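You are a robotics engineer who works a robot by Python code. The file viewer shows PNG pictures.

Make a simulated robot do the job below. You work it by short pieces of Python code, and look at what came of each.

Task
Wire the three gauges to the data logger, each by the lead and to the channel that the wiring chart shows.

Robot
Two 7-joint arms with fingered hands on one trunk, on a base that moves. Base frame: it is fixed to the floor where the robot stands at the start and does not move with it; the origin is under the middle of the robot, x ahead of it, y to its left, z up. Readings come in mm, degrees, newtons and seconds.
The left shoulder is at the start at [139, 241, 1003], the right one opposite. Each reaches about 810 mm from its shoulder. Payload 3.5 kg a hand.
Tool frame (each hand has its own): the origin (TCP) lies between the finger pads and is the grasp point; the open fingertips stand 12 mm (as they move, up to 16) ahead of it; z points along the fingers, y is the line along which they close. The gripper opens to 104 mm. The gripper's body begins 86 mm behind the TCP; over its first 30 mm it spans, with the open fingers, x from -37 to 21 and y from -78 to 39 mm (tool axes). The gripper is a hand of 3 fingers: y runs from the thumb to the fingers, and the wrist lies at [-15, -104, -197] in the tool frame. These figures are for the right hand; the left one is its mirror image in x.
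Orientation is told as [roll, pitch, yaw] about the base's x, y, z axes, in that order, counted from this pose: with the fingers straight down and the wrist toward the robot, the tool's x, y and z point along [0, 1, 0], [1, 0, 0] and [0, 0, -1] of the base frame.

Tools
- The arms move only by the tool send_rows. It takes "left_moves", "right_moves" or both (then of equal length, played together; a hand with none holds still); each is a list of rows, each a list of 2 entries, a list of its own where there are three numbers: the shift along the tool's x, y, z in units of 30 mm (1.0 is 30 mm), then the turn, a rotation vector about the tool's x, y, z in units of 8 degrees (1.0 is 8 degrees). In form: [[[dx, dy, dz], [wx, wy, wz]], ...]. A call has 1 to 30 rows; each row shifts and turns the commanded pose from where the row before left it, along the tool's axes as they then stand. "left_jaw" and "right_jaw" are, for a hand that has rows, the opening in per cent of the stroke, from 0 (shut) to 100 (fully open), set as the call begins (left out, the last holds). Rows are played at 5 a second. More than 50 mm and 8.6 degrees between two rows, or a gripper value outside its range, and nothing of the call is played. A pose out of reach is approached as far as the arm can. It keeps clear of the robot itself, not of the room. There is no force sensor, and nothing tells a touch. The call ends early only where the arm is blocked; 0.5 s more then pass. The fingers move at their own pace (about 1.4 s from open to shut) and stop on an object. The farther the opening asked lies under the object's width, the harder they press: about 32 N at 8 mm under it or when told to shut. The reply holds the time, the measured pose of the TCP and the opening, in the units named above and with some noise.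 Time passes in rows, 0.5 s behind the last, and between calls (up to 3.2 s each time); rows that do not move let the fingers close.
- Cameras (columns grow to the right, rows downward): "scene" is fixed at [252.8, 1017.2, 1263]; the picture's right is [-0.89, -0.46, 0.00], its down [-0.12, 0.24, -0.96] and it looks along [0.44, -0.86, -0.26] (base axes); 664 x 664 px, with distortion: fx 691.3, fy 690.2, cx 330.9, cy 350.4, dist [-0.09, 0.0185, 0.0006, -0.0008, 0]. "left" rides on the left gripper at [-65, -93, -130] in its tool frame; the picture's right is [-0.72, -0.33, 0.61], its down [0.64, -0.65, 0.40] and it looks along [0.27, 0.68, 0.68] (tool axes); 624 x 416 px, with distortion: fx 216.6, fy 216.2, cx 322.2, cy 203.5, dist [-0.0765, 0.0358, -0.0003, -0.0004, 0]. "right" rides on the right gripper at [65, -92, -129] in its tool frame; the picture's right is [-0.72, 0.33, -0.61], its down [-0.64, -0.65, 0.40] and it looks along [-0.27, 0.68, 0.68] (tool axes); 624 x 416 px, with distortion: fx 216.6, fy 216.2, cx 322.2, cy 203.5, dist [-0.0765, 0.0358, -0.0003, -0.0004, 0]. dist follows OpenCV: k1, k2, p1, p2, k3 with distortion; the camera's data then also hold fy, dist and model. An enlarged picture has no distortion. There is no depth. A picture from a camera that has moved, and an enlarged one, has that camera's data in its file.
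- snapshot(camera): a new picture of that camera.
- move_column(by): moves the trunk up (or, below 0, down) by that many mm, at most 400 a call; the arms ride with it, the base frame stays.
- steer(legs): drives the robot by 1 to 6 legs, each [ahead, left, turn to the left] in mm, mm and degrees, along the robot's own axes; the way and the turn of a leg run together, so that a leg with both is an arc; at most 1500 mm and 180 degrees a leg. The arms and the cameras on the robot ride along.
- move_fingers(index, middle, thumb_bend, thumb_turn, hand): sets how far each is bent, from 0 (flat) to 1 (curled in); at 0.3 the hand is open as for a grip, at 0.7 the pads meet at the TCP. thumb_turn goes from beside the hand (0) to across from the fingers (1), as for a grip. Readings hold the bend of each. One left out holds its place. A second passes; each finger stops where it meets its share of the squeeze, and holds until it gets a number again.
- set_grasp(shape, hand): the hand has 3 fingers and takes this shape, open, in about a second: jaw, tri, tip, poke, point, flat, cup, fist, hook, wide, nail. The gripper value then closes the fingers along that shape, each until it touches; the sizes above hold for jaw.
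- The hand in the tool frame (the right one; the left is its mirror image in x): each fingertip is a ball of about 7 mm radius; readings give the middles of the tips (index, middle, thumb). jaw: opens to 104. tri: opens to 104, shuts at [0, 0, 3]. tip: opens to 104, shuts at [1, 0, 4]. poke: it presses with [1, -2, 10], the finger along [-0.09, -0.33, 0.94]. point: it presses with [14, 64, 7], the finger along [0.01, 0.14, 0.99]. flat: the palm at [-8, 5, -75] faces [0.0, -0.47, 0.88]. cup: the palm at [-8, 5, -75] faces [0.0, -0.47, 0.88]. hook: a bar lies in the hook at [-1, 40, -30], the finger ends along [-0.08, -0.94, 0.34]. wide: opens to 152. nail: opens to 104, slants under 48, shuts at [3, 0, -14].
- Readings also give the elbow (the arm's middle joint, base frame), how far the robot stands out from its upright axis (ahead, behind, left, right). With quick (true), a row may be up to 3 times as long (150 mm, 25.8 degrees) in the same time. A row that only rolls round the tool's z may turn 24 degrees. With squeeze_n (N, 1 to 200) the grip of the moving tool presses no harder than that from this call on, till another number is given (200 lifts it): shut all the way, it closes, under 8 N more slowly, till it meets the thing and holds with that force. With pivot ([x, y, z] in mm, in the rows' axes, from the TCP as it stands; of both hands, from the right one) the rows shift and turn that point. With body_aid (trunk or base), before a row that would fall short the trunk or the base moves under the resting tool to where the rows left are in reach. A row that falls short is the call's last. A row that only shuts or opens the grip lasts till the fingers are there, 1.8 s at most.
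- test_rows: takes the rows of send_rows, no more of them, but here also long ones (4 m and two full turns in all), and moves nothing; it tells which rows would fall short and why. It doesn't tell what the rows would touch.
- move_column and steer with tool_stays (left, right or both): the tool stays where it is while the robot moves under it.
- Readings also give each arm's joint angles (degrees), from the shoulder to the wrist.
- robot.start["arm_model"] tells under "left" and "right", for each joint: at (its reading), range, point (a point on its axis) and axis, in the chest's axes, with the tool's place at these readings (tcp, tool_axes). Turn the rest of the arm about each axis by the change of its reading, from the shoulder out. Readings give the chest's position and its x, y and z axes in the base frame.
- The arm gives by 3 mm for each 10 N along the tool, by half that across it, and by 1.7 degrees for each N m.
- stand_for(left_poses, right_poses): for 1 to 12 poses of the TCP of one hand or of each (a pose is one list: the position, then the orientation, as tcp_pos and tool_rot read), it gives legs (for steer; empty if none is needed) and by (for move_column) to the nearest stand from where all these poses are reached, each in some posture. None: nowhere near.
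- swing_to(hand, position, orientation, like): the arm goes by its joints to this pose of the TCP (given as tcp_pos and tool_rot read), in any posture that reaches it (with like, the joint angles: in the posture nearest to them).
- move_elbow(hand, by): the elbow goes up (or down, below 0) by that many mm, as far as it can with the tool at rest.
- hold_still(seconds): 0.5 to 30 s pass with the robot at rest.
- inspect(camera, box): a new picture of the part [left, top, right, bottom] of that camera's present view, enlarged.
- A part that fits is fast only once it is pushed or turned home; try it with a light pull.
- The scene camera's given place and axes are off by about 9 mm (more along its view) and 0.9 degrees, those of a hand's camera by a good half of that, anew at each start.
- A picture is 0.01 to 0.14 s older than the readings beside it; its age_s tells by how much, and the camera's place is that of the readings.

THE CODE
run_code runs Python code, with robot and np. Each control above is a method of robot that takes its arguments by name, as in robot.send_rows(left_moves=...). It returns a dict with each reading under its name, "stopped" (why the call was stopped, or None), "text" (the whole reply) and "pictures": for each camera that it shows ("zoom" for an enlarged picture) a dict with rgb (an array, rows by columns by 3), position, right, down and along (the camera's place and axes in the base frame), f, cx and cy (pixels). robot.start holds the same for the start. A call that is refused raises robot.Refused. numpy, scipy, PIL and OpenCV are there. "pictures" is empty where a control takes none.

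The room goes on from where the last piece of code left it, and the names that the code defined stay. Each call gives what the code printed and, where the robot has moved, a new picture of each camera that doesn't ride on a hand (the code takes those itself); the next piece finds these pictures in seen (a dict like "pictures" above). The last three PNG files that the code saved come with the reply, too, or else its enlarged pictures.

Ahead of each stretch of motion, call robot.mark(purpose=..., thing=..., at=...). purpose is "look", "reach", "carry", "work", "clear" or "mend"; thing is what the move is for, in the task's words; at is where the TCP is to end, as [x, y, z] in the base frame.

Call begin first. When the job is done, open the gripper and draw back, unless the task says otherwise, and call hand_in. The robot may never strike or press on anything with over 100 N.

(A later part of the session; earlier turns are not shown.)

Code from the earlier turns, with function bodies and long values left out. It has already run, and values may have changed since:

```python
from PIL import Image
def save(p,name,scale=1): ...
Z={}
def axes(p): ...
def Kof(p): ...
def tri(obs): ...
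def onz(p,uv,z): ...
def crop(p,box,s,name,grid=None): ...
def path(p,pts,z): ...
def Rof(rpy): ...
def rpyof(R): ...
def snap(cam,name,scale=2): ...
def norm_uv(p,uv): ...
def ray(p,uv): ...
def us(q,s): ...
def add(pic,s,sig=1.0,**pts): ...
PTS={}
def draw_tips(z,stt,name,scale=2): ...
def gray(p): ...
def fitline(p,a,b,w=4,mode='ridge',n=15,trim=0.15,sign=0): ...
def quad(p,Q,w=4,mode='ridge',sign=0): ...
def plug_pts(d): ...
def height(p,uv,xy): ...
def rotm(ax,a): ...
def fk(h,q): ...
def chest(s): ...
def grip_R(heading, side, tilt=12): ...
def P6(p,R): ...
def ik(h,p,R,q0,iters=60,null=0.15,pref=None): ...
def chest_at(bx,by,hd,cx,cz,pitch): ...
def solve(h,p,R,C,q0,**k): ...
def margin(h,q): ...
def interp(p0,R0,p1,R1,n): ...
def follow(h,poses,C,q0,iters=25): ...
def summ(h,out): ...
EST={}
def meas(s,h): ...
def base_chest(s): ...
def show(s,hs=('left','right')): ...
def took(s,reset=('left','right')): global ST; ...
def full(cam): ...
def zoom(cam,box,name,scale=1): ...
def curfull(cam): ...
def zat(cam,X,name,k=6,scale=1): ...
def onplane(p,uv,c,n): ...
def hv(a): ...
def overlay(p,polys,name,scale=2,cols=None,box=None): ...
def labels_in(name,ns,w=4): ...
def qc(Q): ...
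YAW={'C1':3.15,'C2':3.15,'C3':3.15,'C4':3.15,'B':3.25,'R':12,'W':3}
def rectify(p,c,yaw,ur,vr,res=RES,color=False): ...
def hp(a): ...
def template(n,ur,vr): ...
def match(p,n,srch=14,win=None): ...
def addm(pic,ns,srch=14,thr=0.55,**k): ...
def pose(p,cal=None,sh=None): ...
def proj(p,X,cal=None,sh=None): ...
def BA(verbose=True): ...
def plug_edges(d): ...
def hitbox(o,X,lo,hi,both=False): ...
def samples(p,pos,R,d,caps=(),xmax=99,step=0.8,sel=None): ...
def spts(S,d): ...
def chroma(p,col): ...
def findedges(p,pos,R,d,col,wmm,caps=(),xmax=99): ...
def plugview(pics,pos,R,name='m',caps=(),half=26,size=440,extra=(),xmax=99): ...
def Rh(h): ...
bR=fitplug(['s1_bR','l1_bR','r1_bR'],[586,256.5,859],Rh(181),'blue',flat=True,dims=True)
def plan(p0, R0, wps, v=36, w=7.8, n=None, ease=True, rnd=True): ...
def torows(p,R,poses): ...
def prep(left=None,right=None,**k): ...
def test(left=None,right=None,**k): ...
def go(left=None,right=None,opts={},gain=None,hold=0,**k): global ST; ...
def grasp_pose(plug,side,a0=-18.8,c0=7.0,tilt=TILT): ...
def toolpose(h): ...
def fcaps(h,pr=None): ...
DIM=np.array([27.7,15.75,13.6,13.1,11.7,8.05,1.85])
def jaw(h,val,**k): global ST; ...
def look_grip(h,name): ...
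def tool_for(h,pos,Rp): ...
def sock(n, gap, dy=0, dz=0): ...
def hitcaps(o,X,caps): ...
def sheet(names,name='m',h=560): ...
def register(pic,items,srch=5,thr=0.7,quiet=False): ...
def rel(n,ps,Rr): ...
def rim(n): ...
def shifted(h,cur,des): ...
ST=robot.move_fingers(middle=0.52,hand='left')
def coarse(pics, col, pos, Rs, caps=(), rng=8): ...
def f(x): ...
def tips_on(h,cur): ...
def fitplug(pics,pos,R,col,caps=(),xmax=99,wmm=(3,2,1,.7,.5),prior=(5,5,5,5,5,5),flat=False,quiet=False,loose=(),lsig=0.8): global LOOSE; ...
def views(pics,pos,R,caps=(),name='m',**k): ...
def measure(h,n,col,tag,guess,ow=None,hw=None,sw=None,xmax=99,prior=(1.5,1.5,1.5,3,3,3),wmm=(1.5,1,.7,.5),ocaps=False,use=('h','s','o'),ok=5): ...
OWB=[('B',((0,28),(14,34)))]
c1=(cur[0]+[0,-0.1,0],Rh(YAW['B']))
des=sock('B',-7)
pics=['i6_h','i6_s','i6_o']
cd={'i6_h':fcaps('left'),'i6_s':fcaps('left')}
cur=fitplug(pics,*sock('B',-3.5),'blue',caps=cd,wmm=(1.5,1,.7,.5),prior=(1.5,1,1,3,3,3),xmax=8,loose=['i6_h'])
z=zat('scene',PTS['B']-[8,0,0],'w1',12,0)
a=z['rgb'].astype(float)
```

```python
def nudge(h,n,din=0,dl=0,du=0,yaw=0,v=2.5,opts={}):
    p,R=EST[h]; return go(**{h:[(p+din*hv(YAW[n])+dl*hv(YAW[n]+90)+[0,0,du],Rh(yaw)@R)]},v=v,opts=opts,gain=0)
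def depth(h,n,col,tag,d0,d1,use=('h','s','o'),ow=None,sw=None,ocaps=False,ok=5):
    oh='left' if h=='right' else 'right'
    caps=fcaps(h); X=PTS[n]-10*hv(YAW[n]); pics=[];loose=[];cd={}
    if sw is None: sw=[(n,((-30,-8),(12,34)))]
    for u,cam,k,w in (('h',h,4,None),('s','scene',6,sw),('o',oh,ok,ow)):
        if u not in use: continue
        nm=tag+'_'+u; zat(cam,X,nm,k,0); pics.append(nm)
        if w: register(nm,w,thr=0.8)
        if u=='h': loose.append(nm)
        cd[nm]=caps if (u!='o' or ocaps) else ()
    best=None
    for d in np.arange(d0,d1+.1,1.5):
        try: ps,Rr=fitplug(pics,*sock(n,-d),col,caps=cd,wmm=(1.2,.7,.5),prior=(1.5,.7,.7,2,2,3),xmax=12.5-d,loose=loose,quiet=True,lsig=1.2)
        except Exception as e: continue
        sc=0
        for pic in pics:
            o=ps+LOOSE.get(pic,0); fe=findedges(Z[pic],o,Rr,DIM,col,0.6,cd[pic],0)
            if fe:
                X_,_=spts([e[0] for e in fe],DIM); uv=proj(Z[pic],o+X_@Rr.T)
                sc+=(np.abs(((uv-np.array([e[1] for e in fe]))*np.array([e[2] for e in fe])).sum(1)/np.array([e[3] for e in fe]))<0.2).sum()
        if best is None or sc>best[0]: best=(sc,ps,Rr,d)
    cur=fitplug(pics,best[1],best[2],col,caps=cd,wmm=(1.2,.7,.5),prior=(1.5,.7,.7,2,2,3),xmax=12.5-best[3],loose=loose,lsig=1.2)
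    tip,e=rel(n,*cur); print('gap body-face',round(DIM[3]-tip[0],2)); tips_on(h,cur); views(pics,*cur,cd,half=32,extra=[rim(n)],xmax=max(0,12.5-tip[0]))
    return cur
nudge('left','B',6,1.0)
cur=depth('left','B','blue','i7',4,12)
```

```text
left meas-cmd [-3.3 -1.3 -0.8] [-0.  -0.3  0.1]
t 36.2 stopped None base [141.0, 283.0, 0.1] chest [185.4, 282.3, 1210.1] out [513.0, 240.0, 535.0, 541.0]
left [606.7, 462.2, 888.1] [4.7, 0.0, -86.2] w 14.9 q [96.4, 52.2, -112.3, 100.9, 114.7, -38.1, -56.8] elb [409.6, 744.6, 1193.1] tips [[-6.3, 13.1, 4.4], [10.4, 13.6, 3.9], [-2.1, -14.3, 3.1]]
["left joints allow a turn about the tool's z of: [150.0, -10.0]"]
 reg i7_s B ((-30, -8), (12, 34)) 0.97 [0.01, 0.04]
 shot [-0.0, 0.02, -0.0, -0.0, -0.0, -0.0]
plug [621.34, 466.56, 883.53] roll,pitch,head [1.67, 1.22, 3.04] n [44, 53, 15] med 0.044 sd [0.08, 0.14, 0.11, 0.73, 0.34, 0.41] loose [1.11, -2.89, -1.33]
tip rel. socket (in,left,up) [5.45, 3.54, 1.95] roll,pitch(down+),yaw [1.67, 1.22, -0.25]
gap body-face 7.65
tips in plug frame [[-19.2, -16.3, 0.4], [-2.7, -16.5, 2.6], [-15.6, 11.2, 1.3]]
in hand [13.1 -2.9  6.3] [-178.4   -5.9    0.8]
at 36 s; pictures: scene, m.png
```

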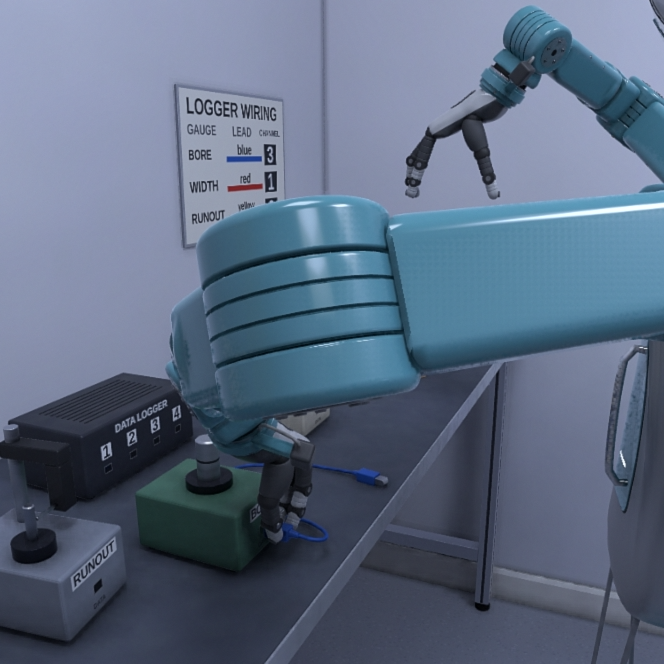

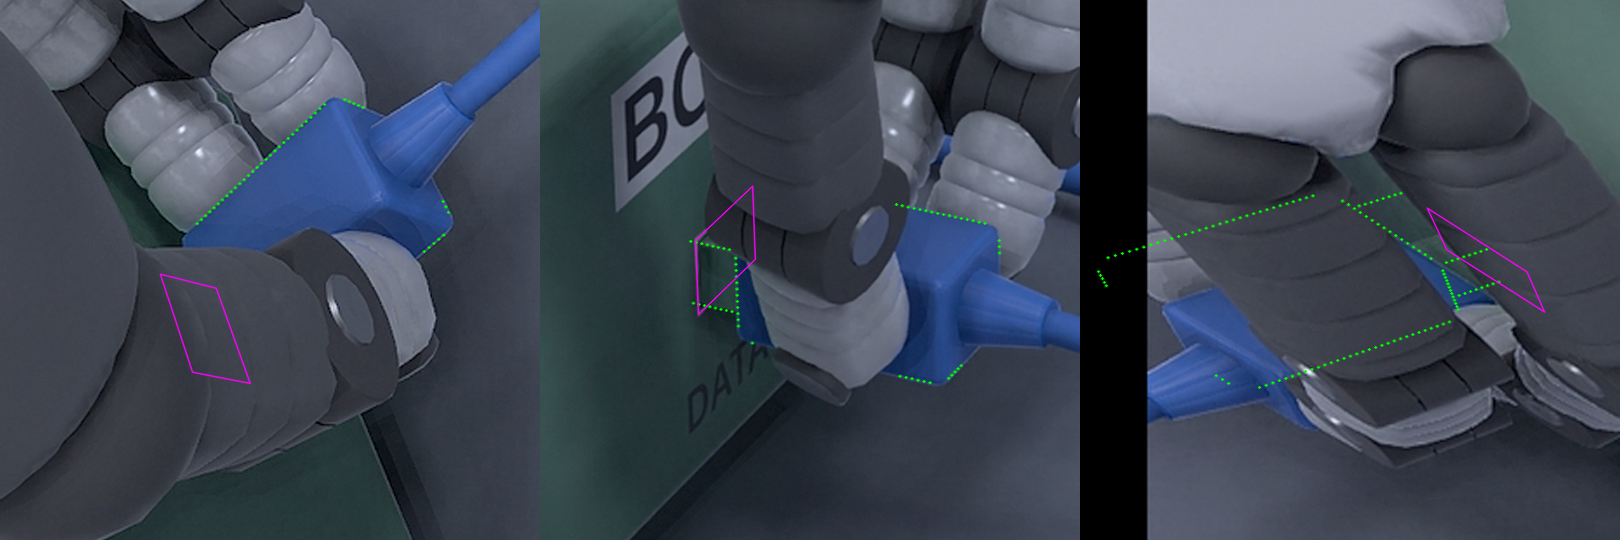

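```python
def depthfit(h,n,col,pics,cd,d0,d1,loose=(),step=1.5):
    best=None; PR=(1.5,.03,.03,.5,.5,1.5)
    for d in np.arange(d0,d1+.1,step):
        try: ps,Rr=fitplug(pics,*sock(n,-d),col,caps=cd,wmm=(1.2,.7,.5),prior=PR,xmax=12-d,loose=loose,quiet=True,lsig=1.2)
        except Exception as e: continue
        sc=0
        for pic in pics:
            o=ps+LOOSE.get(pic,0); fe=findedges(Z[pic],o,Rr,DIM,col,0.6,cd.get(pic,()),0)
            if fe:
                X_,_=spts([e[0] for e in fe],DIM); uv=proj(Z[pic],o+X_@Rr.T)
                sc+=(np.abs(((uv-np.array([e[1] for e in fe]))*np.array([e[2] for e in fe])).sum(1)/np.array([e[3] for e in fe]))<0.25).sum()
        if best is None or sc>best[0]: best=(sc,ps,Rr,d)
    cur=fitplug(pics,best[1],best[2],col,caps=cd,wmm=(1.2,.7,.5),prior=PR,xmax=12-best[3],loose=loose,lsig=1.2)
    tip,e=rel(n,*cur); print('gap body-face',round(DIM[3]-tip[0],2))
    if h: tips_on(h,cur)
    views(pics,*cur,cd,half=32,extra=[rim(n)],xmax=max(0,12.5-tip[0]))
    return cur
def depth(h,n,col,tag,d0,d1,use=('h','s','o'),ow=None,sw=None,ocaps=False,ok=5):
    oh='left' if h=='right' else 'right'
    caps=fcaps(h); X=PTS[n]-10*hv(YAW[n]); pics=[];loose=[];cd={}
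    if sw is None: sw=[(n,((-30,-8),(12,34)))]
    for u,cam,k,w in (('h',h,4,None),('s','scene',6,sw),('o',oh,ok,ow)):
        if u not in use: continue
        nm=tag+'_'+u; zat(cam,X,nm,k,0); pics.append(nm)
        if w: register(nm,w,thr=0.8)
        if u=='h': loose.append(nm)
        cd[nm]=caps if (u!='o' or ocaps) else ()
    return depthfit(h,n,col,pics,cd,d0,d1,loose)
cur=depth('left','B','blue','i7',5,11)
```

```text
reg i7_s B ((-30, -8), (12, 34)) 0.97 [0.0, -0.0]
 shot [-0.0, 0.02, -0.0, -0.0, -0.0, -0.0]
plug [623.75, 463.1, 881.31] roll,pitch,head [-0.03, 0.1, 3.92] n [44, 53, 11] med 0.035 sd [0.08, 0.03, 0.03, 0.41, 0.29, 0.39] loose [-0.91, 0.37, 0.6]
tip rel. socket (in,left,up) [7.66, 0.15, -0.02] roll,pitch(down+),yaw [-0.03, 0.1, 0.63]
gap body-face 5.44
tips in plug frame [[-21.7, -12.4, 2.5], [-5.1, -12.9, 4.4], [-17.5, 15.0, 4.1]]
in hand [15.1  0.7  8.7] [180.   -4.8  -0.1]
at 36 s; pictures: m.png
```

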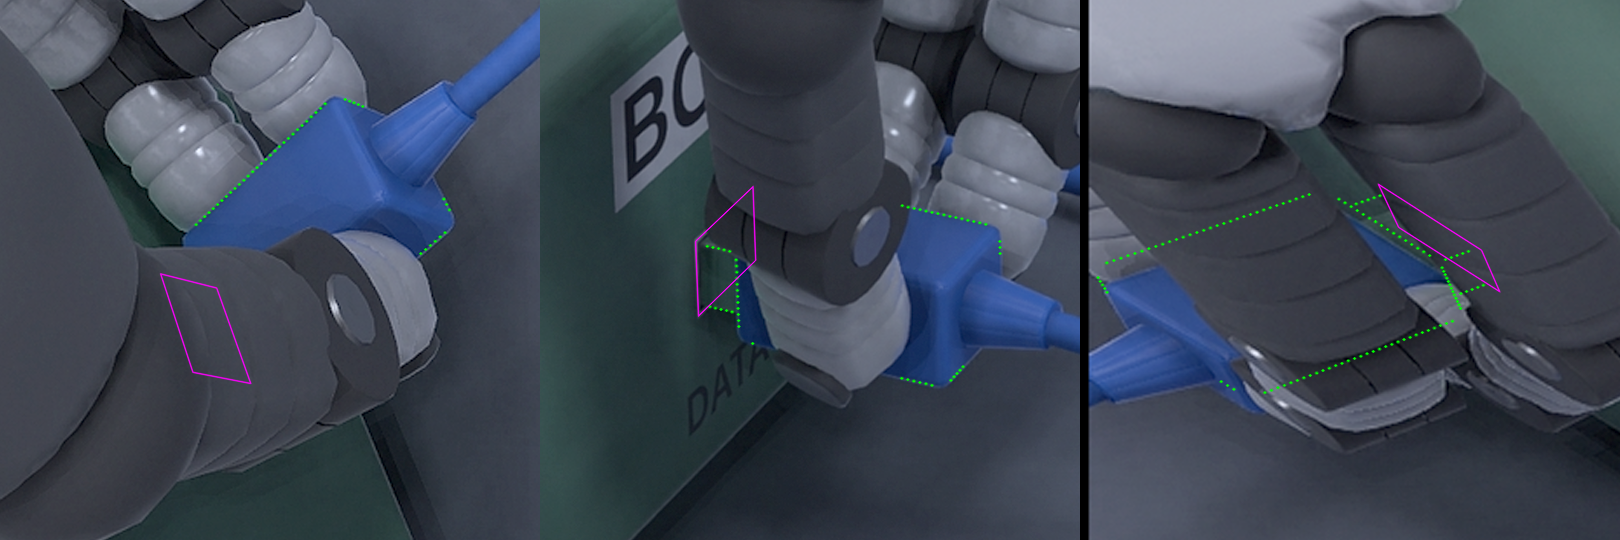

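```python
def regrip_pose(h,n,cur,a0=-20.0,c0=4.0,tilt=14):
    side=-1 if h=='left' else 1
    return cur[0]+a0*hv(YAW[n])+[0,0,c0],grip_R(YAW[n],side,tilt)
p,R=toolpose('left'); bias=EST['left'][0]-p; print(bias)
# the free hand would stand about 2 mm further in than it does under load
gp,gR=regrip_pose('left','B',cur); bias=np.array([0.9,0.6,0.3])
gp=gp+bias+gR[:,1]*0.6
p0,R0=EST['left']
go(left=[(p0-2.5*hv(YAW['B']),R0)],opts=dict(left_jaw=25),hold=1,gain=0)
go(left=[(gp,gR)],v=4,w=4,gain=0)
cur=depth('left','B','blue','i8',6,9)
```

```text
[2.  0.8 0.2]
left meas-cmd [ 0.8 -0.5  0.1] [-0.2 -0.1 -0.1]
t 37.1 stopped None base [141.0, 283.0, 0.1] chest [185.9, 281.2, 1210.7] out [514.0, 240.0, 536.0, 540.0]
left [608.3, 462.8, 889.0] [4.9, -0.2, -86.0] w 21.4 q [96.4, 52.2, -112.2, 100.8, 114.5, -37.9, -56.8] elb [409.6, 744.6, 1193.1] tips [[-6.8, 18.0, 3.9], [10.6, 17.5, 4.1], [-0.5, -17.6, 2.6]]
["left joints allow a turn about the tool's z of: [150.0, -10.0]"]
left meas-cmd [ 0.4 -0.9 -0.4] [-0.2 -0.   0. ]
t 38.3 stopped None base [141.0, 282.9, 0.1] chest [186.7, 282.4, 1209.8] out [495.0, 240.0, 546.0, 540.0]
left [605.1, 461.0, 885.2] [14.0, -0.2, -86.8] w 26.9 q [99.8, 54.7, -118.4, 109.1, 101.1, -27.5, -49.7] elb [400.5, 752.9, 1200.6] tips [[-5.9, 19.5, 4.2], [10.7, 20.1, 4.2], [-0.6, -20.6, 3.6]]
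["left joints allow a turn about the tool's z of: [180.0, 0.0]"]
 reg i8_s B ((-30, -8), (12, 34)) 0.99 [-0.0, 0.04]
 shot [0.0, 0.02, -0.0, -0.0, 0.0, -0.0]
plug [624.19, 462.56, 880.8] roll,pitch,head [-0.29, -0.57, 3.78] n [47, 34, 19] med 0.036 sd [0.13, 0.03, 0.03, 0.45, 0.24, 0.32] loose [-0.93, 2.34, 0.7]
tip rel. socket (in,left,up) [8.07, -0.44, -0.38] roll,pitch(down+),yaw [-0.29, -0.57, 0.49]
gap body-face 5.03
tips in plug frame [[-23.9, -19.2, -0.5], [-7.7, -19.9, 3.3], [-18.4, 20.9, 1.4]]
in hand [17.2  0.1  9.2] [-180.   -13.4   -0.6]
at 38 s; pictures: scene, m.png
```

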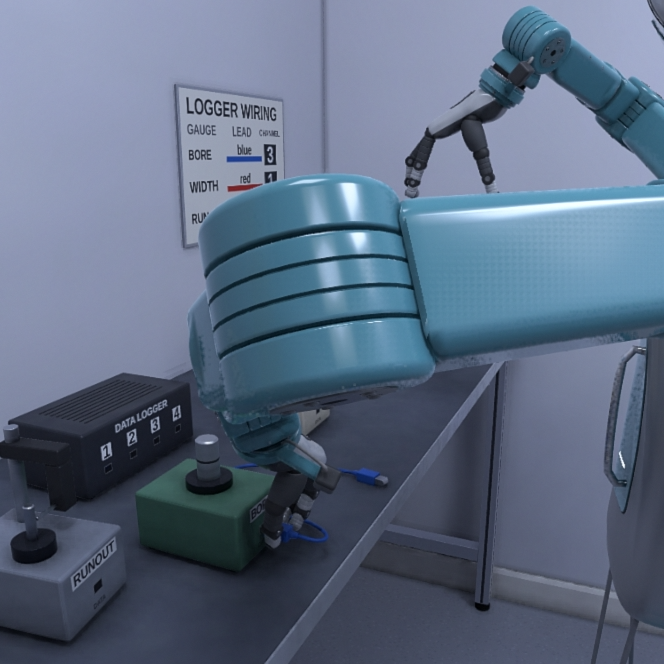

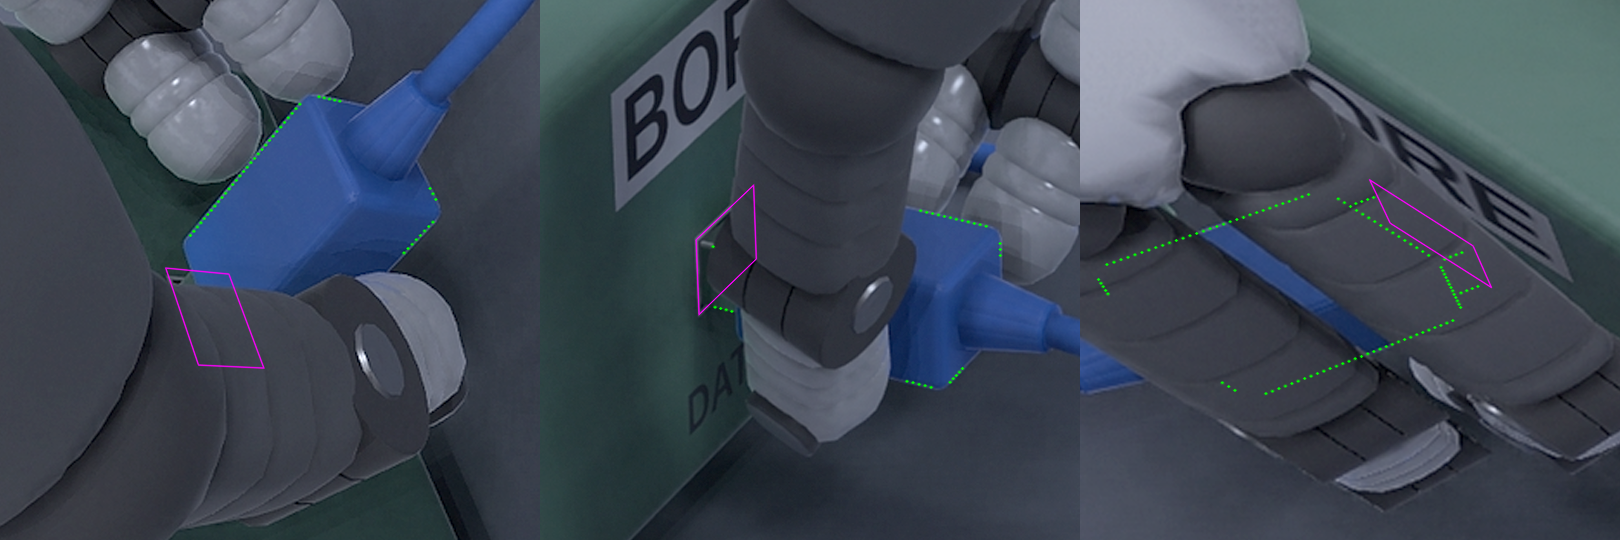

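```python
p0,R0=EST['left']
go(left=[(p0-1.3*hv(YAW['B'])-[0,0,0.5],R0)],gain=0)
jaw('left',8); print(ST['left_bend'])
nudge('left','B',8,0.3,v=2.2)
cur=depth('left','B','blue','i9',9,13.5)
```

```text
left meas-cmd [-0.3 -0.1 -0.1] [-0.2 -0.   0. ]
t 39.0 stopped None base [141.0, 283.0, 0.1] chest [186.6, 282.5, 1209.8] out [495.0, 240.0, 547.0, 540.0]
left [603.1, 461.8, 885.0] [14.0, -0.2, -86.8] w 26.9 q [99.8, 54.9, -118.5, 109.4, 100.8, -27.4, -49.4] elb [401.9, 752.5, 1202.4] tips [[-5.9, 19.5, 4.2], [10.7, 20.1, 4.2], [-0.6, -20.6, 3.6]]
["left joints allow a turn about the tool's z of: [180.0, 0.0]"]
t 40.5 stopped None base [140.9, 282.9, 0.1] chest [186.4, 282.3, 1209.8] out [495.0, 240.0, 547.0, 541.0]
left [601.8, 462.7, 885.6] [13.9, -0.2, -86.8] w 12.2 q [99.8, 54.9, -118.5, 109.4, 100.8, -27.4, -49.4] elb [401.9, 752.5, 1202.4] tips [[-3.2, 12.3, 3.7], [10.2, 11.8, 3.9], [0.1, -12.7, 1.7]]
["left joints allow a turn about the tool's z of: [180.0, 0.0]"]
[0.67, 0.66, 0.64, 1.0]
left meas-cmd [-6.1 -0.8 -1.4] [-0.2 -0.5  0.3]
t 41.9 stopped None base [140.9, 282.9, 0.1] chest [186.2, 281.9, 1210.5] out [494.0, 240.0, 545.0, 541.0]
left [605.3, 461.8, 883.7] [13.5, -0.1, -87.0] w 12.8 q [99.1, 54.5, -117.5, 108.1, 102.7, -28.3, -51.2] elb [401.5, 754.2, 1198.1] tips [[-6.8, 11.8, 3.8], [10.7, 11.6, 3.6], [-1.0, -12.7, 1.8]]
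["left joints allow a turn about the tool's z of: [180.0, 0.0]"]
 reg i9_s B ((-30, -8), (12, 34)) 0.98 [-0.0, 0.04]
 shot [0.0, 0.02, -0.0, -0.0, 0.0, -0.0]
plug [624.35, 463.13, 881.29] roll,pitch,head [-0.18, -0.77, 4.78] n [38, 39, 11] med 0.028 sd [0.08, 0.03, 0.03, 0.44, 0.24, 0.34] loose [-1.04, 0.95, -0.61]
tip rel. socket (in,left,up) [8.25, 0.34, 0.17] roll,pitch(down+),yaw [-0.18, -0.77, 1.49]
gap body-face 4.85
tips in plug frame [[-22.9, -11.2, -1.8], [-5.9, -11.5, 2.3], [-16.9, 13.2, 1.5]]
in hand [15.6 -0.1  7. ] [-179.7  -12.7   -1.8]
at 42 s; pictures: scene, m.png
```

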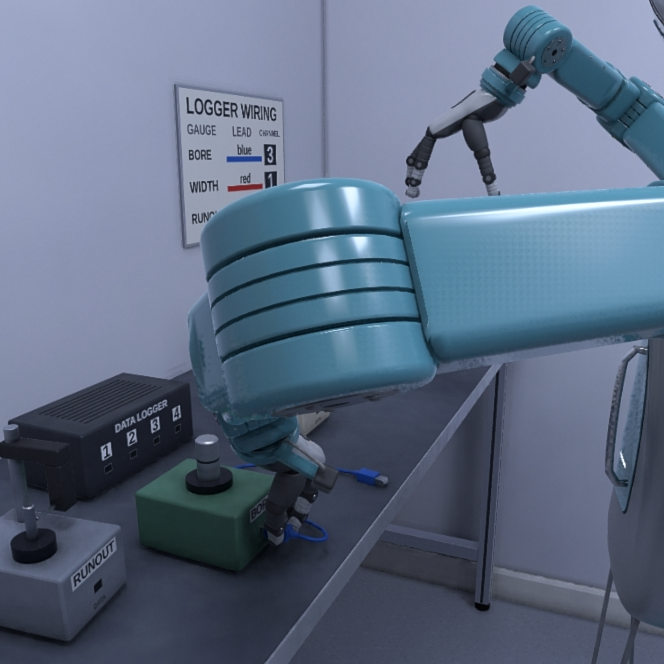

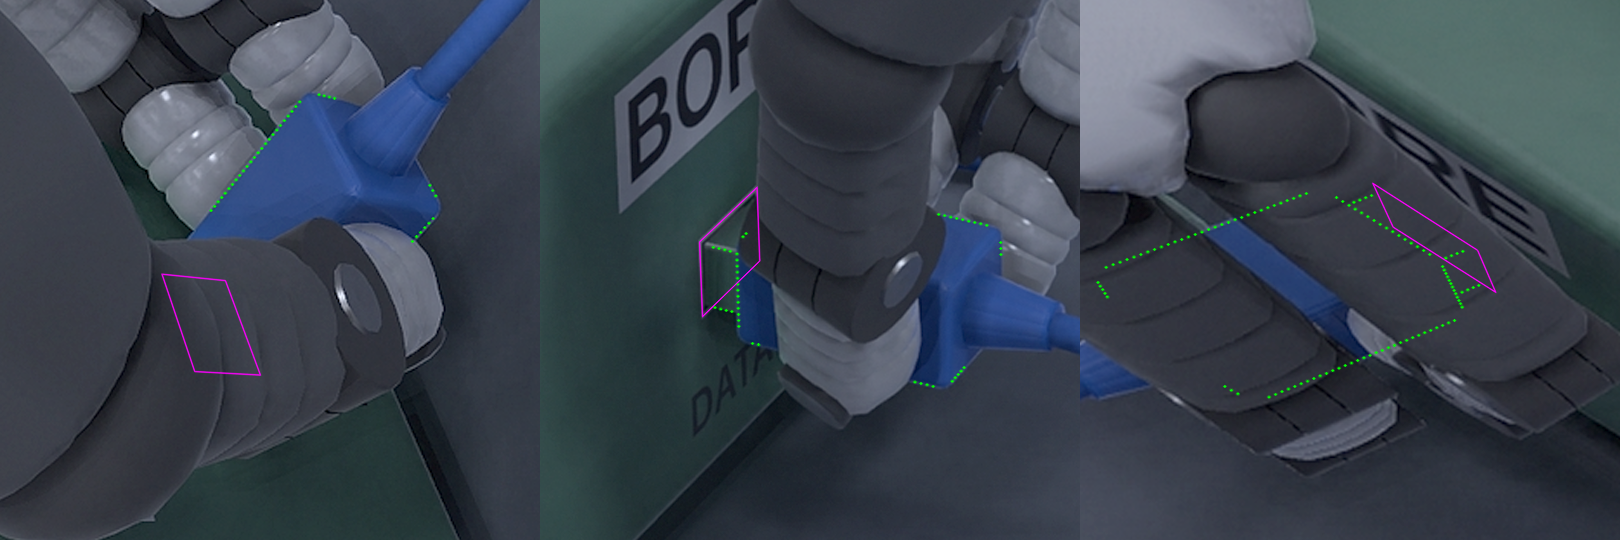

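```python
robot.mark(purpose='work',thing='blue lead, light pull on the plug in the BORE gauge',at=[float(v) for v in EST['left'][0]-8*hv(YAW['B'])])
nudge('left','B',-8.0,-0.3,v=3)
cur=depth('left','B','blue','i10',5,9.5)
```

```text
left meas-cmd [-1.1 -0.4  1.4] [-0.2 -0.1  0. ]
t 43.3 stopped None base [141.0, 283.0, 0.1] chest [186.2, 281.8, 1210.6] out [495.0, 240.0, 547.0, 540.0]
left [602.3, 461.5, 886.5] [13.9, -0.2, -86.8] w 12.1 q [99.5, 55.1, -118.0, 109.3, 100.8, -27.8, -49.5] elb [397.9, 755.0, 1202.3] tips [[-6.9, 11.2, 3.5], [10.7, 11.6, 3.6], [0.7, -13.9, 1.8]]
["left joints allow a turn about the tool's z of: [180.0, 0.0]"]
 reg i10_s B ((-30, -8), (12, 34)) 0.99 [-0.01, 0.04]
 shot [0.0, 0.01, -0.0, -0.0, 0.0, -0.0]
plug [624.53, 463.14, 881.32] roll,pitch,head [0.31, 1.43, 2.63] n [33, 44, 13] med 0.034 sd [0.09, 0.03, 0.03, 0.44, 0.23, 0.3] loose [-0.51, 0.76, -0.39]
tip rel. socket (in,left,up) [8.43, -0.15, -0.31] roll,pitch(down+),yaw [0.31, 1.43, -0.66]
gap body-face 4.67
tips in plug frame [[-26.8, -11.5, -1.1], [-9.8, -11.7, 3.5], [-20.2, 13.7, 2.3]]
in hand [19.4 -0.   9.5] [-179.6  -15.3    0.6]
at 43 s; pictures: scene, m.png
```

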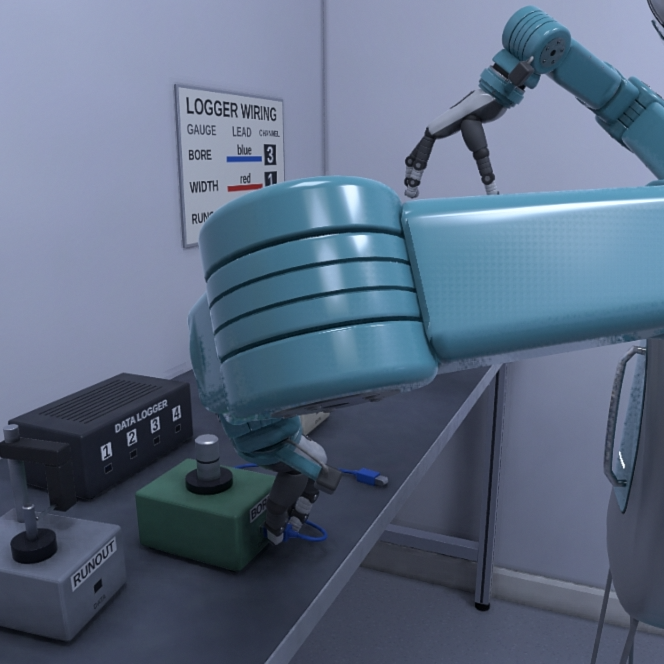

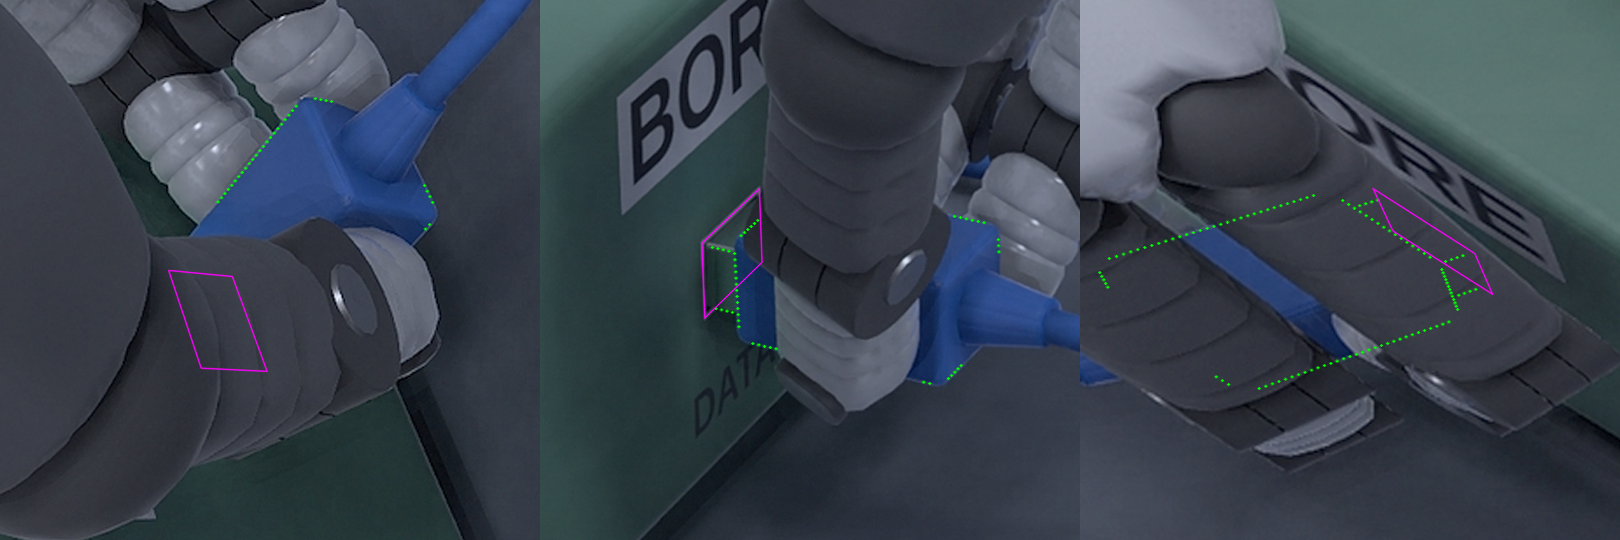

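```python
ims=[]
for n,cam in [('R','scene'),('C1','scene'),('C4','right'),('W','right')]:
    acc=0
    for i in range(3):
        z=zat(cam,PTS[n],'w',6,0); acc=acc+rectify(z,PTS[n],YAW[n],(-10,10),(-8,8),0.05,True)
    a=acc/3; c=a[100:220,100:300]; lo,hi=np.percentile(c,1)-2,np.percentile(c,99)+6
    ims.append(np.uint8(255*np.clip((a-lo)/(hi-lo),0,1))); print(n,lo,hi)
Image.fromarray(np.hstack(ims)).save('m.png')
```

```text
R 11.317389 32.363556
C1 3.8824744 37.443436
C4 -0.71140647 45.94717
W 2.2303452 78.97957
at 43 s; pictures: m.png
```

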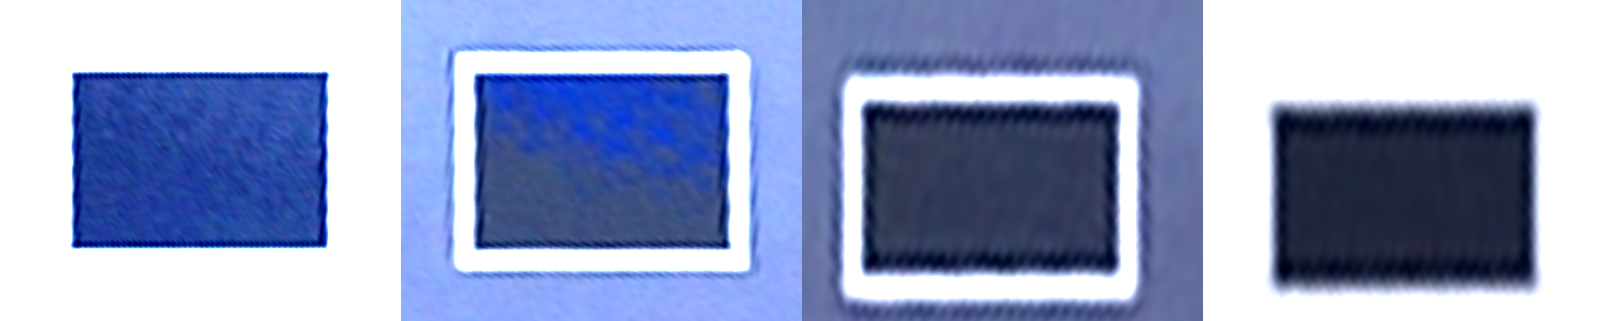

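```python
def wiggle(h,n,din,pts,v=1.2,extra=0):
    p,R=EST[h]; f,l=hv(YAW[n]),hv(YAW[n]+90)
    W=[(p+din*f,R,2.5)]+[(p+(din+extra*(i+1)/len(pts))*f+a*l+[0,0,b],R) for i,(a,b) in enumerate(pts)]
    return go(**{h:W},v=v,rnd=False,ease=False,gain=0)
robot.mark(purpose='work',thing='blue lead, press the plug home in the BORE gauge',at=[float(v) for v in EST['left'][0]+5*hv(YAW['B'])])
wiggle('left','B',4.5,[(1.2,0),(0.3,1.0),(-0.7,0),(0.3,-0.9),(1.2,0),(0.3,0.2)],extra=1.0)
cur=depth('left','B','blue','i11',6.5,13)
```

```text
left meas-cmd [-5.6 -0.3  1. ] [-0.1 -0.3  0.2]
t 45.3 stopped None base [140.9, 282.9, 0.1] chest [185.7, 281.2, 1208.9] out [494.0, 240.0, 546.0, 540.0]
left [603.3, 462.2, 886.3] [13.7, -0.1, -86.9] w 12.4 q [98.8, 54.7, -117.2, 108.3, 102.3, -28.5, -51.1] elb [399.0, 753.5, 1201.6] tips [[-5.9, 12.7, 4.3], [10.7, 11.6, 3.6], [-1.0, -12.9, 2.2]]
["left joints allow a turn about the tool's z of: [180.0, 0.0]"]
 reg i11_s B ((-30, -8), (12, 34)) 0.99 [-0.01, 0.04]
 shot [0.0, 0.01, -0.0, -0.0, 0.0, -0.0]
plug [624.74, 463.12, 881.3] roll,pitch,head [-0.2, -1.39, 6.62] n [37, 48, 18] med 0.045 sd [0.08, 0.03, 0.03, 0.42, 0.24, 0.34] loose [-2.06, 1.56, 0.83]
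tip rel. socket (in,left,up) [8.62, 0.74, 0.31] roll,pitch(down+),yaw [-0.2, -1.39, 3.33]
gap body-face 4.48
tips in plug frame [[-24.3, -10.9, -0.4], [-8.2, -10.8, 3.9], [-18.4, 14.4, 2.7]]
in hand [17.2  0.3  9. ] [-179.3  -12.3   -3.6]
at 45 s; pictures: scene, m.png
```

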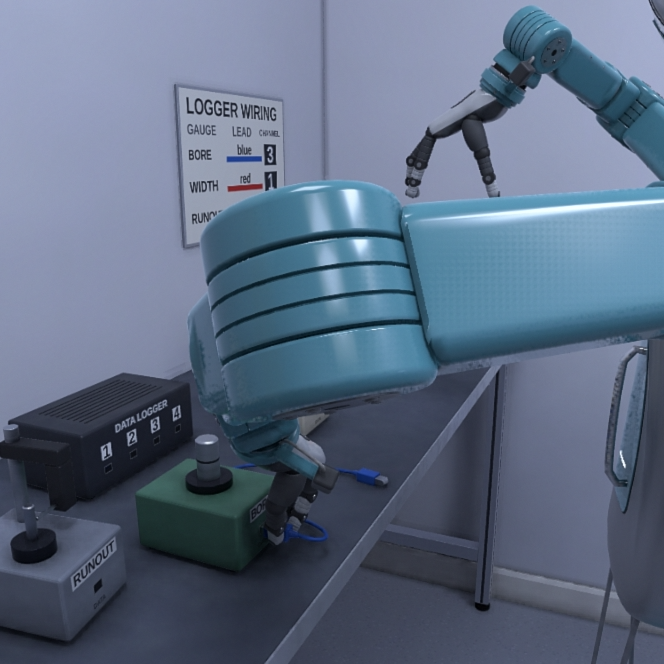

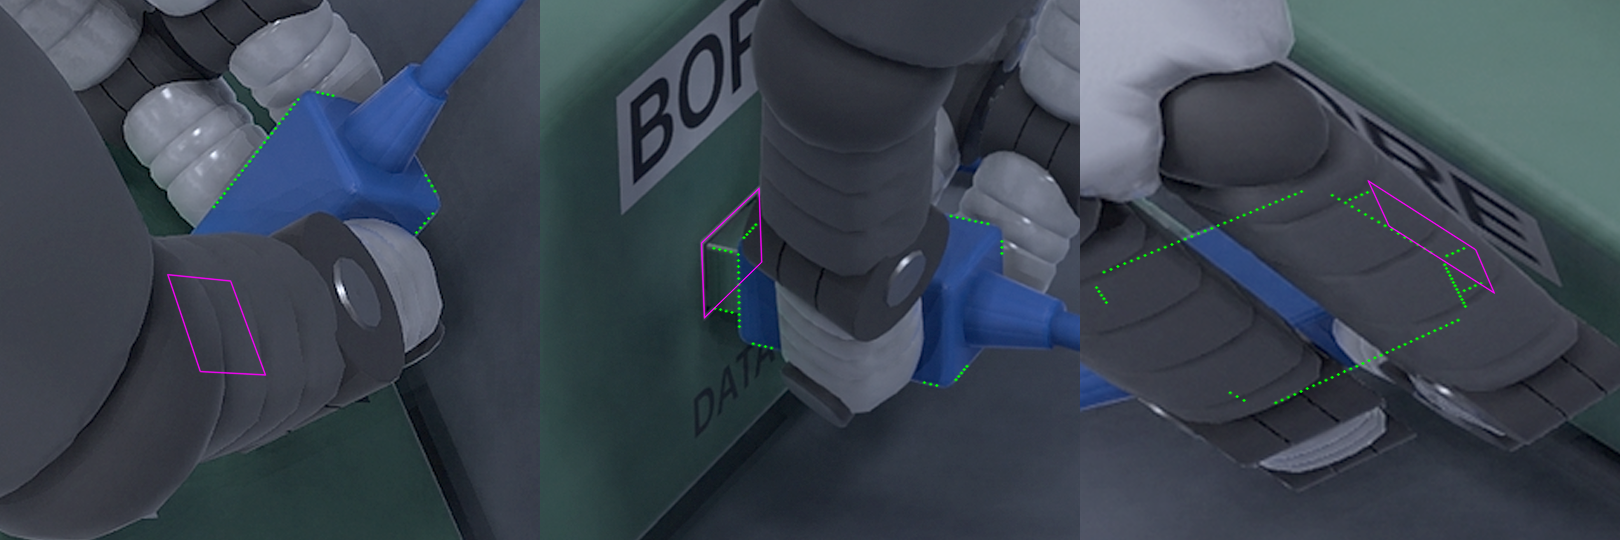

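```python
robot.mark(purpose='work',thing='blue lead, light pull on the plug in the BORE gauge',at=[float(v) for v in EST['left'][0]-8*hv(YAW['B'])])
nudge('left','B',-8.2,-0.3,-0.4,v=3)
cur=depth('left','B','blue','i12',5,9.5)
```

```text
left meas-cmd [1.8 1.6 0.2] [-0.2  0.1  0.1]
t 46.5 stopped None base [141.1, 283.0, 0.1] chest [187.6, 282.6, 1209.7] out [495.0, 240.0, 548.0, 540.0]
left [602.5, 463.3, 885.1] [14.1, -0.2, -86.9] w 12.0 q [99.3, 55.3, -117.8, 109.7, 99.9, -27.6, -49.0] elb [399.5, 754.5, 1201.1] tips [[-6.2, 12.2, 3.1], [10.7, 11.6, 3.6], [0.4, -13.6, 2.6]]
["left joints allow a turn about the tool's z of: [190.0, 0.0]"]
 reg i12_s B ((-30, -8), (12, 34)) 0.99 [-0.02, 0.04]
 shot [0.01, 0.01, -0.0, -0.0, 0.0, -0.0]
plug [625.04, 462.79, 880.98] roll,pitch,head [0.05, -1.09, 4.52] n [31, 42, 14] med 0.028 sd [0.08, 0.03, 0.03, 0.42, 0.26, 0.35] loose [-0.62, 1.13, -0.39]
tip rel. socket (in,left,up) [8.92, -0.09, -0.07] roll,pitch(down+),yaw [0.05, -1.09, 1.23]
gap body-face 4.18
tips in plug frame [[-28.3, -10.7, 0.2], [-11.8, -10.5, 3.5], [-21.4, 15.0, 2.1]]
in hand [21.1  0.8  9.6] [-179.4  -13.    -1.5]
at 46 s; pictures: scene, m.png
```

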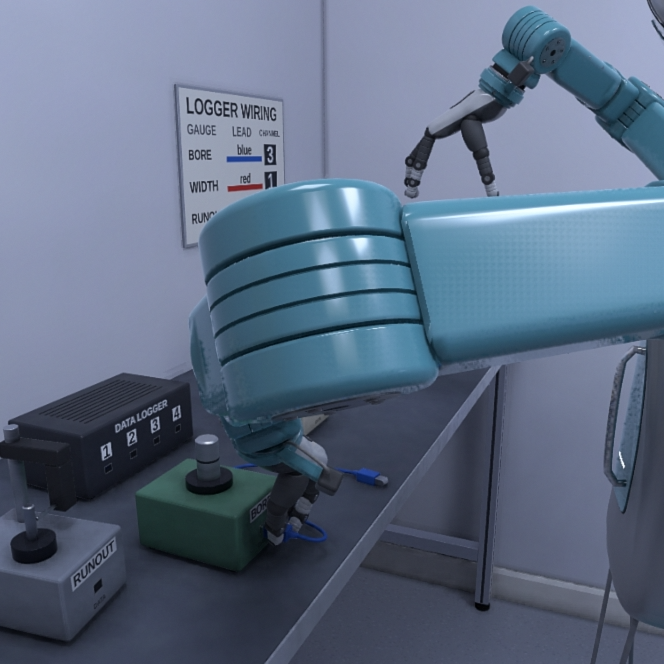

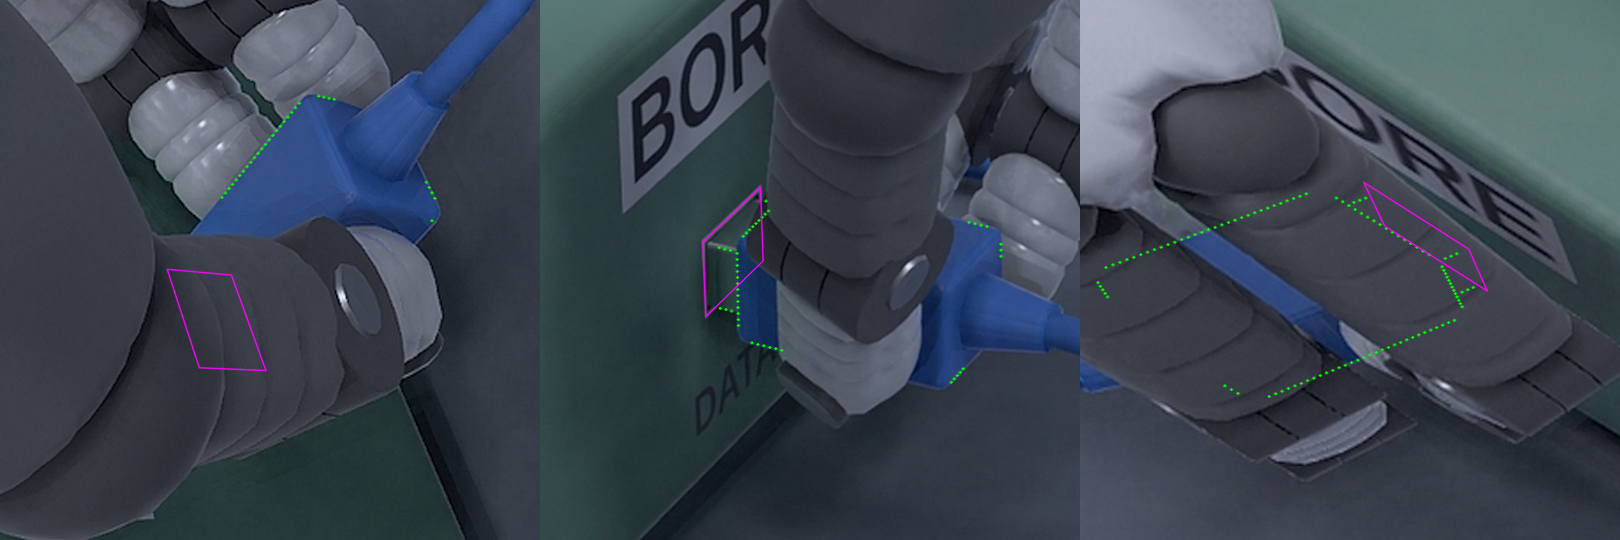

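```python
robot.mark(purpose='work',thing='blue lead, press the plug home in the BORE gauge',at=[float(v) for v in EST['left'][0]+10*hv(YAW['B'])])
nudge('left','B',10.5,1.2,0.8,v=3.5)
cur=depth('left','B','blue','i13',7.5,13.5)
ST=robot.hold_still(seconds=2); show(ST,('left',))
cur=depth('left','B','blue','i14',7.5,13.5)
```

```text
left meas-cmd [-5.8 -2.1 -0.5] [-0.2 -0.5  0.3]
t 47.6 stopped None base [140.8, 282.9, 0.1] chest [185.1, 281.1, 1208.6] out [493.0, 240.0, 545.0, 541.0]
left [605.3, 461.4, 885.2] [13.5, -0.1, -87.0] w 12.5 q [98.4, 54.6, -116.6, 107.9, 102.4, -28.9, -51.2] elb [400.7, 756.5, 1199.1] tips [[-6.2, 12.2, 3.1], [10.7, 11.6, 3.6], [-0.8, -14.4, 1.4]]
["left joints allow a turn about the tool's z of: [180.0, 0.0]"]
 reg i13_s B ((-30, -8), (12, 34)) 0.99 [-0.01, 0.04]
 shot [0.0, 0.01, -0.0, -0.0, 0.0, -0.0]
plug [624.87, 463.15, 881.28] roll,pitch,head [-0.6, -2.8, 6.36] n [42, 43, 8] med 0.048 sd [0.1, 0.03, 0.03, 0.49, 0.32, 0.46] loose [-1.55, 1.27, 0.86]
tip rel. socket (in,left,up) [8.75, 0.69, 0.62] roll,pitch(down+),yaw [-0.6, -2.8, 3.07]
gap body-face 4.35
tips in plug frame [[-23.3, -11.0, 0.7], [-6.6, -11.3, 3.3], [-16.8, 15.3, 3.5]]
in hand [15.9 -0.1  8. ] [-179.7  -10.7   -3.4]
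t 49.6 stopped None base [141.0, 283.0, 0.1] chest [185.3, 281.1, 1208.6] out [493.0, 240.0, 545.0, 541.0]
left [605.5, 461.4, 885.2] [13.5, -0.1, -87.0] w 12.6 q [98.3, 54.6, -116.6, 107.9, 102.4, -28.9, -51.3] elb [400.7, 756.5, 1199.1] tips [[-6.5, 11.6, 3.1], [9.7, 11.8, 3.9], [-0.8, -14.4, 1.4]]
 reg i14_s B ((-30, -8), (12, 34)) 0.98 [-0.02, 0.05]
 shot [0.01, 0.02, -0.0, -0.0, 0.0, -0.0]
plug [624.95, 463.15, 881.28] roll,pitch,head [-0.54, -2.82, 6.55] n [42, 43, 7] med 0.04 sd [0.1, 0.03, 0.03, 0.49, 0.34, 0.49] loose [-1.46, 1.13, 0.7]
tip rel. socket (in,left,up) [8.83, 0.73, 0.62] roll,pitch(down+),yaw [-0.54, -2.82, 3.26]
gap body-face 4.27
tips in plug frame [[-23.5, -10.2, 0.6], [-7.5, -11.4, 2.8], [-16.7, 15.4, 3.4]]
in hand [15.8 -0.1  8. ] [-179.6  -10.7   -3.6]
at 50 s; pictures: scene, m.png
```

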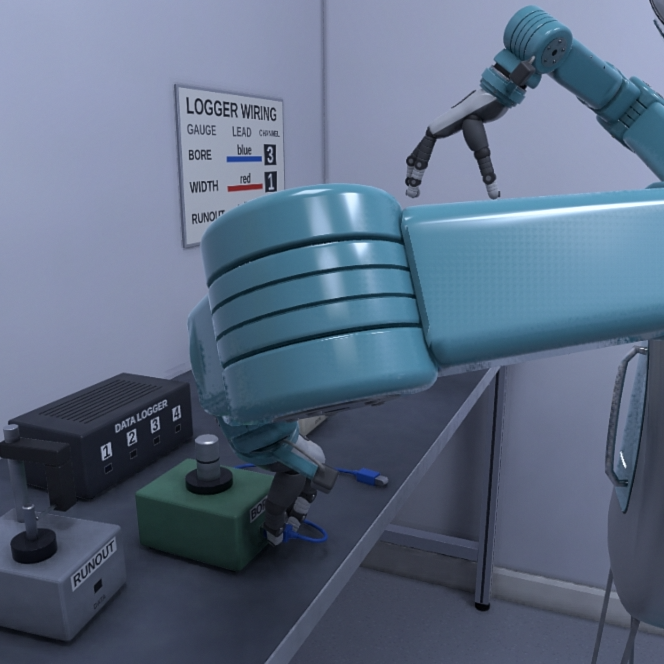

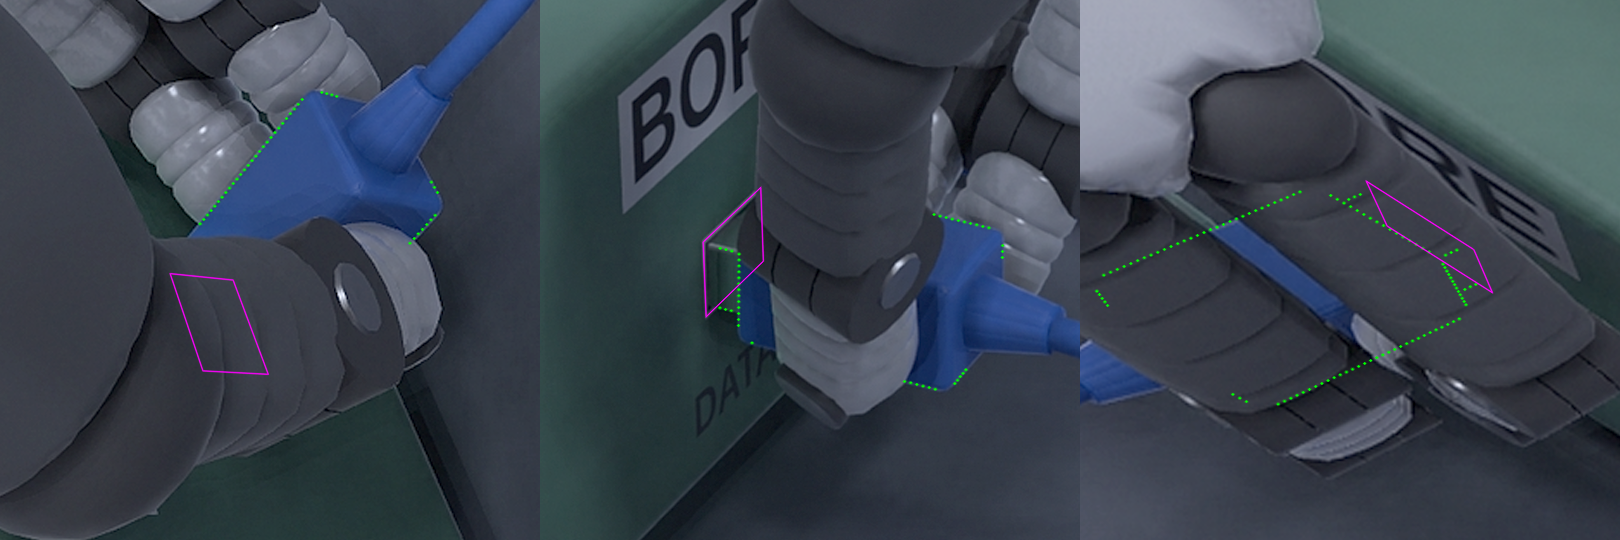

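```python
robot.mark(purpose='clear',thing='blue lead, plug in the BORE gauge',at=[500,560,1090])
nudge('left','B',-7.0,-0.9,-0.5,v=4)
jaw('left',30)
p0,R0=EST['left']
WL=[(p0+[-8,0,30],R0,20),(p0+[-35,20,110],grip_R(20,-1,10)),([500,560,1090],Rof([0,0,-15]))]
bR=fitplug(['s1_bR','l1_bR','r1_bR'],bR[0]+[0.8,0.5,-2],bR[1],'blue',flat=True,wmm=(1.2,.8,.5))
gp,gR=grasp_pose(bR,1,a0=-18.3,c0=6.4,tilt=5); gp=gp+gR[:,1]*0.4; print(gp,rpyof(gR))
WR=[(gp+[-10,-30,170],grip_R(205,1,4)),(gp+[-2,-3,70],gR),(gp+[0,0,24],gR,22)]
test(left=WL); test(right=WR)
```

```text
left meas-cmd [ 0.1 -1.3 -1.4] [-0.2 -0.1  0. ]
t 50.3 stopped None base [141.1, 283.0, 0.1] chest [186.1, 281.7, 1209.5] out [494.0, 240.0, 547.0, 540.0]
left [604.3, 460.9, 883.8] [13.9, -0.2, -86.8] w 11.8 q [98.7, 55.0, -117.1, 109.0, 100.5, -28.1, -49.5] elb [400.4, 757.6, 1200.0] tips [[-5.2, 11.7, 4.3], [10.7, 12.3, 3.8], [1.4, -14.1, 2.5]]
["left joints allow a turn about the tool's z of: [180.0, 0.0]"]
t 51.7 stopped None base [141.0, 283.0, 0.1] chest [186.1, 281.6, 1209.5] out [495.0, 240.0, 547.0, 540.0]
left [604.8, 460.9, 883.8] [14.0, -0.1, -86.8] w 30.3 q [98.7, 55.0, -117.1, 108.9, 100.6, -28.1, -49.6] elb [400.4, 757.6, 1200.0] tips [[-6.0, 21.6, 3.6], [10.6, 23.0, 3.6], [0.8, -23.0, 2.6]]
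["left joints allow a turn about the tool's z of: [180.0, 0.0]"]
plug [586.69, 255.93, 856.42] roll,pitch,head [0.26, 0.09, -177.5] n [168, 180, 184] med 0.061 sd [0.03, 0.02, 0.03, 0.21, 0.12, 0.09] loose []
[605.  256.3 862.8] [ -5.    0.  -87.5]
rows 13
left hand would fall short: row 12 (row 12: joint 4 at its end (1 is at the shoulder); short by 15.0 mm and 6.0 degrees; the last pose is in reach with the trunk moved by -50.0 mm; with body_aid the robot looks for a place from which the rows are in reach)
left fingertips at the last pose, as now bent (base frame): [[519.0, 548.0, 1086.0], [525.0, 564.0, 1086.0], [478.0, 567.0, 1087.0]]
left err 17.5 marg 0 elbz 1193 j4min 111 [104.  88. -74. 144.  83. -76.  46.] elbow [ 244.5  822.3 1219.5] wrist [ 408.6  606.7 1289.5]
rows 15
every row is in reach
right fingertips at the last pose, as now bent (base frame): [[613.0, 198.0, 883.0], [596.0, 196.0, 884.0], [602.0, 315.0, 885.0]]
right err 0.0 marg 12 elbz 1194 j4min 63 [  97.  -11. -118.   63.   95. -102.  159.] elbow [ 496.8  126.  1194.2] wrist [ 602.6  360.7 1084.6]
at 52 s; pictures: scene
```

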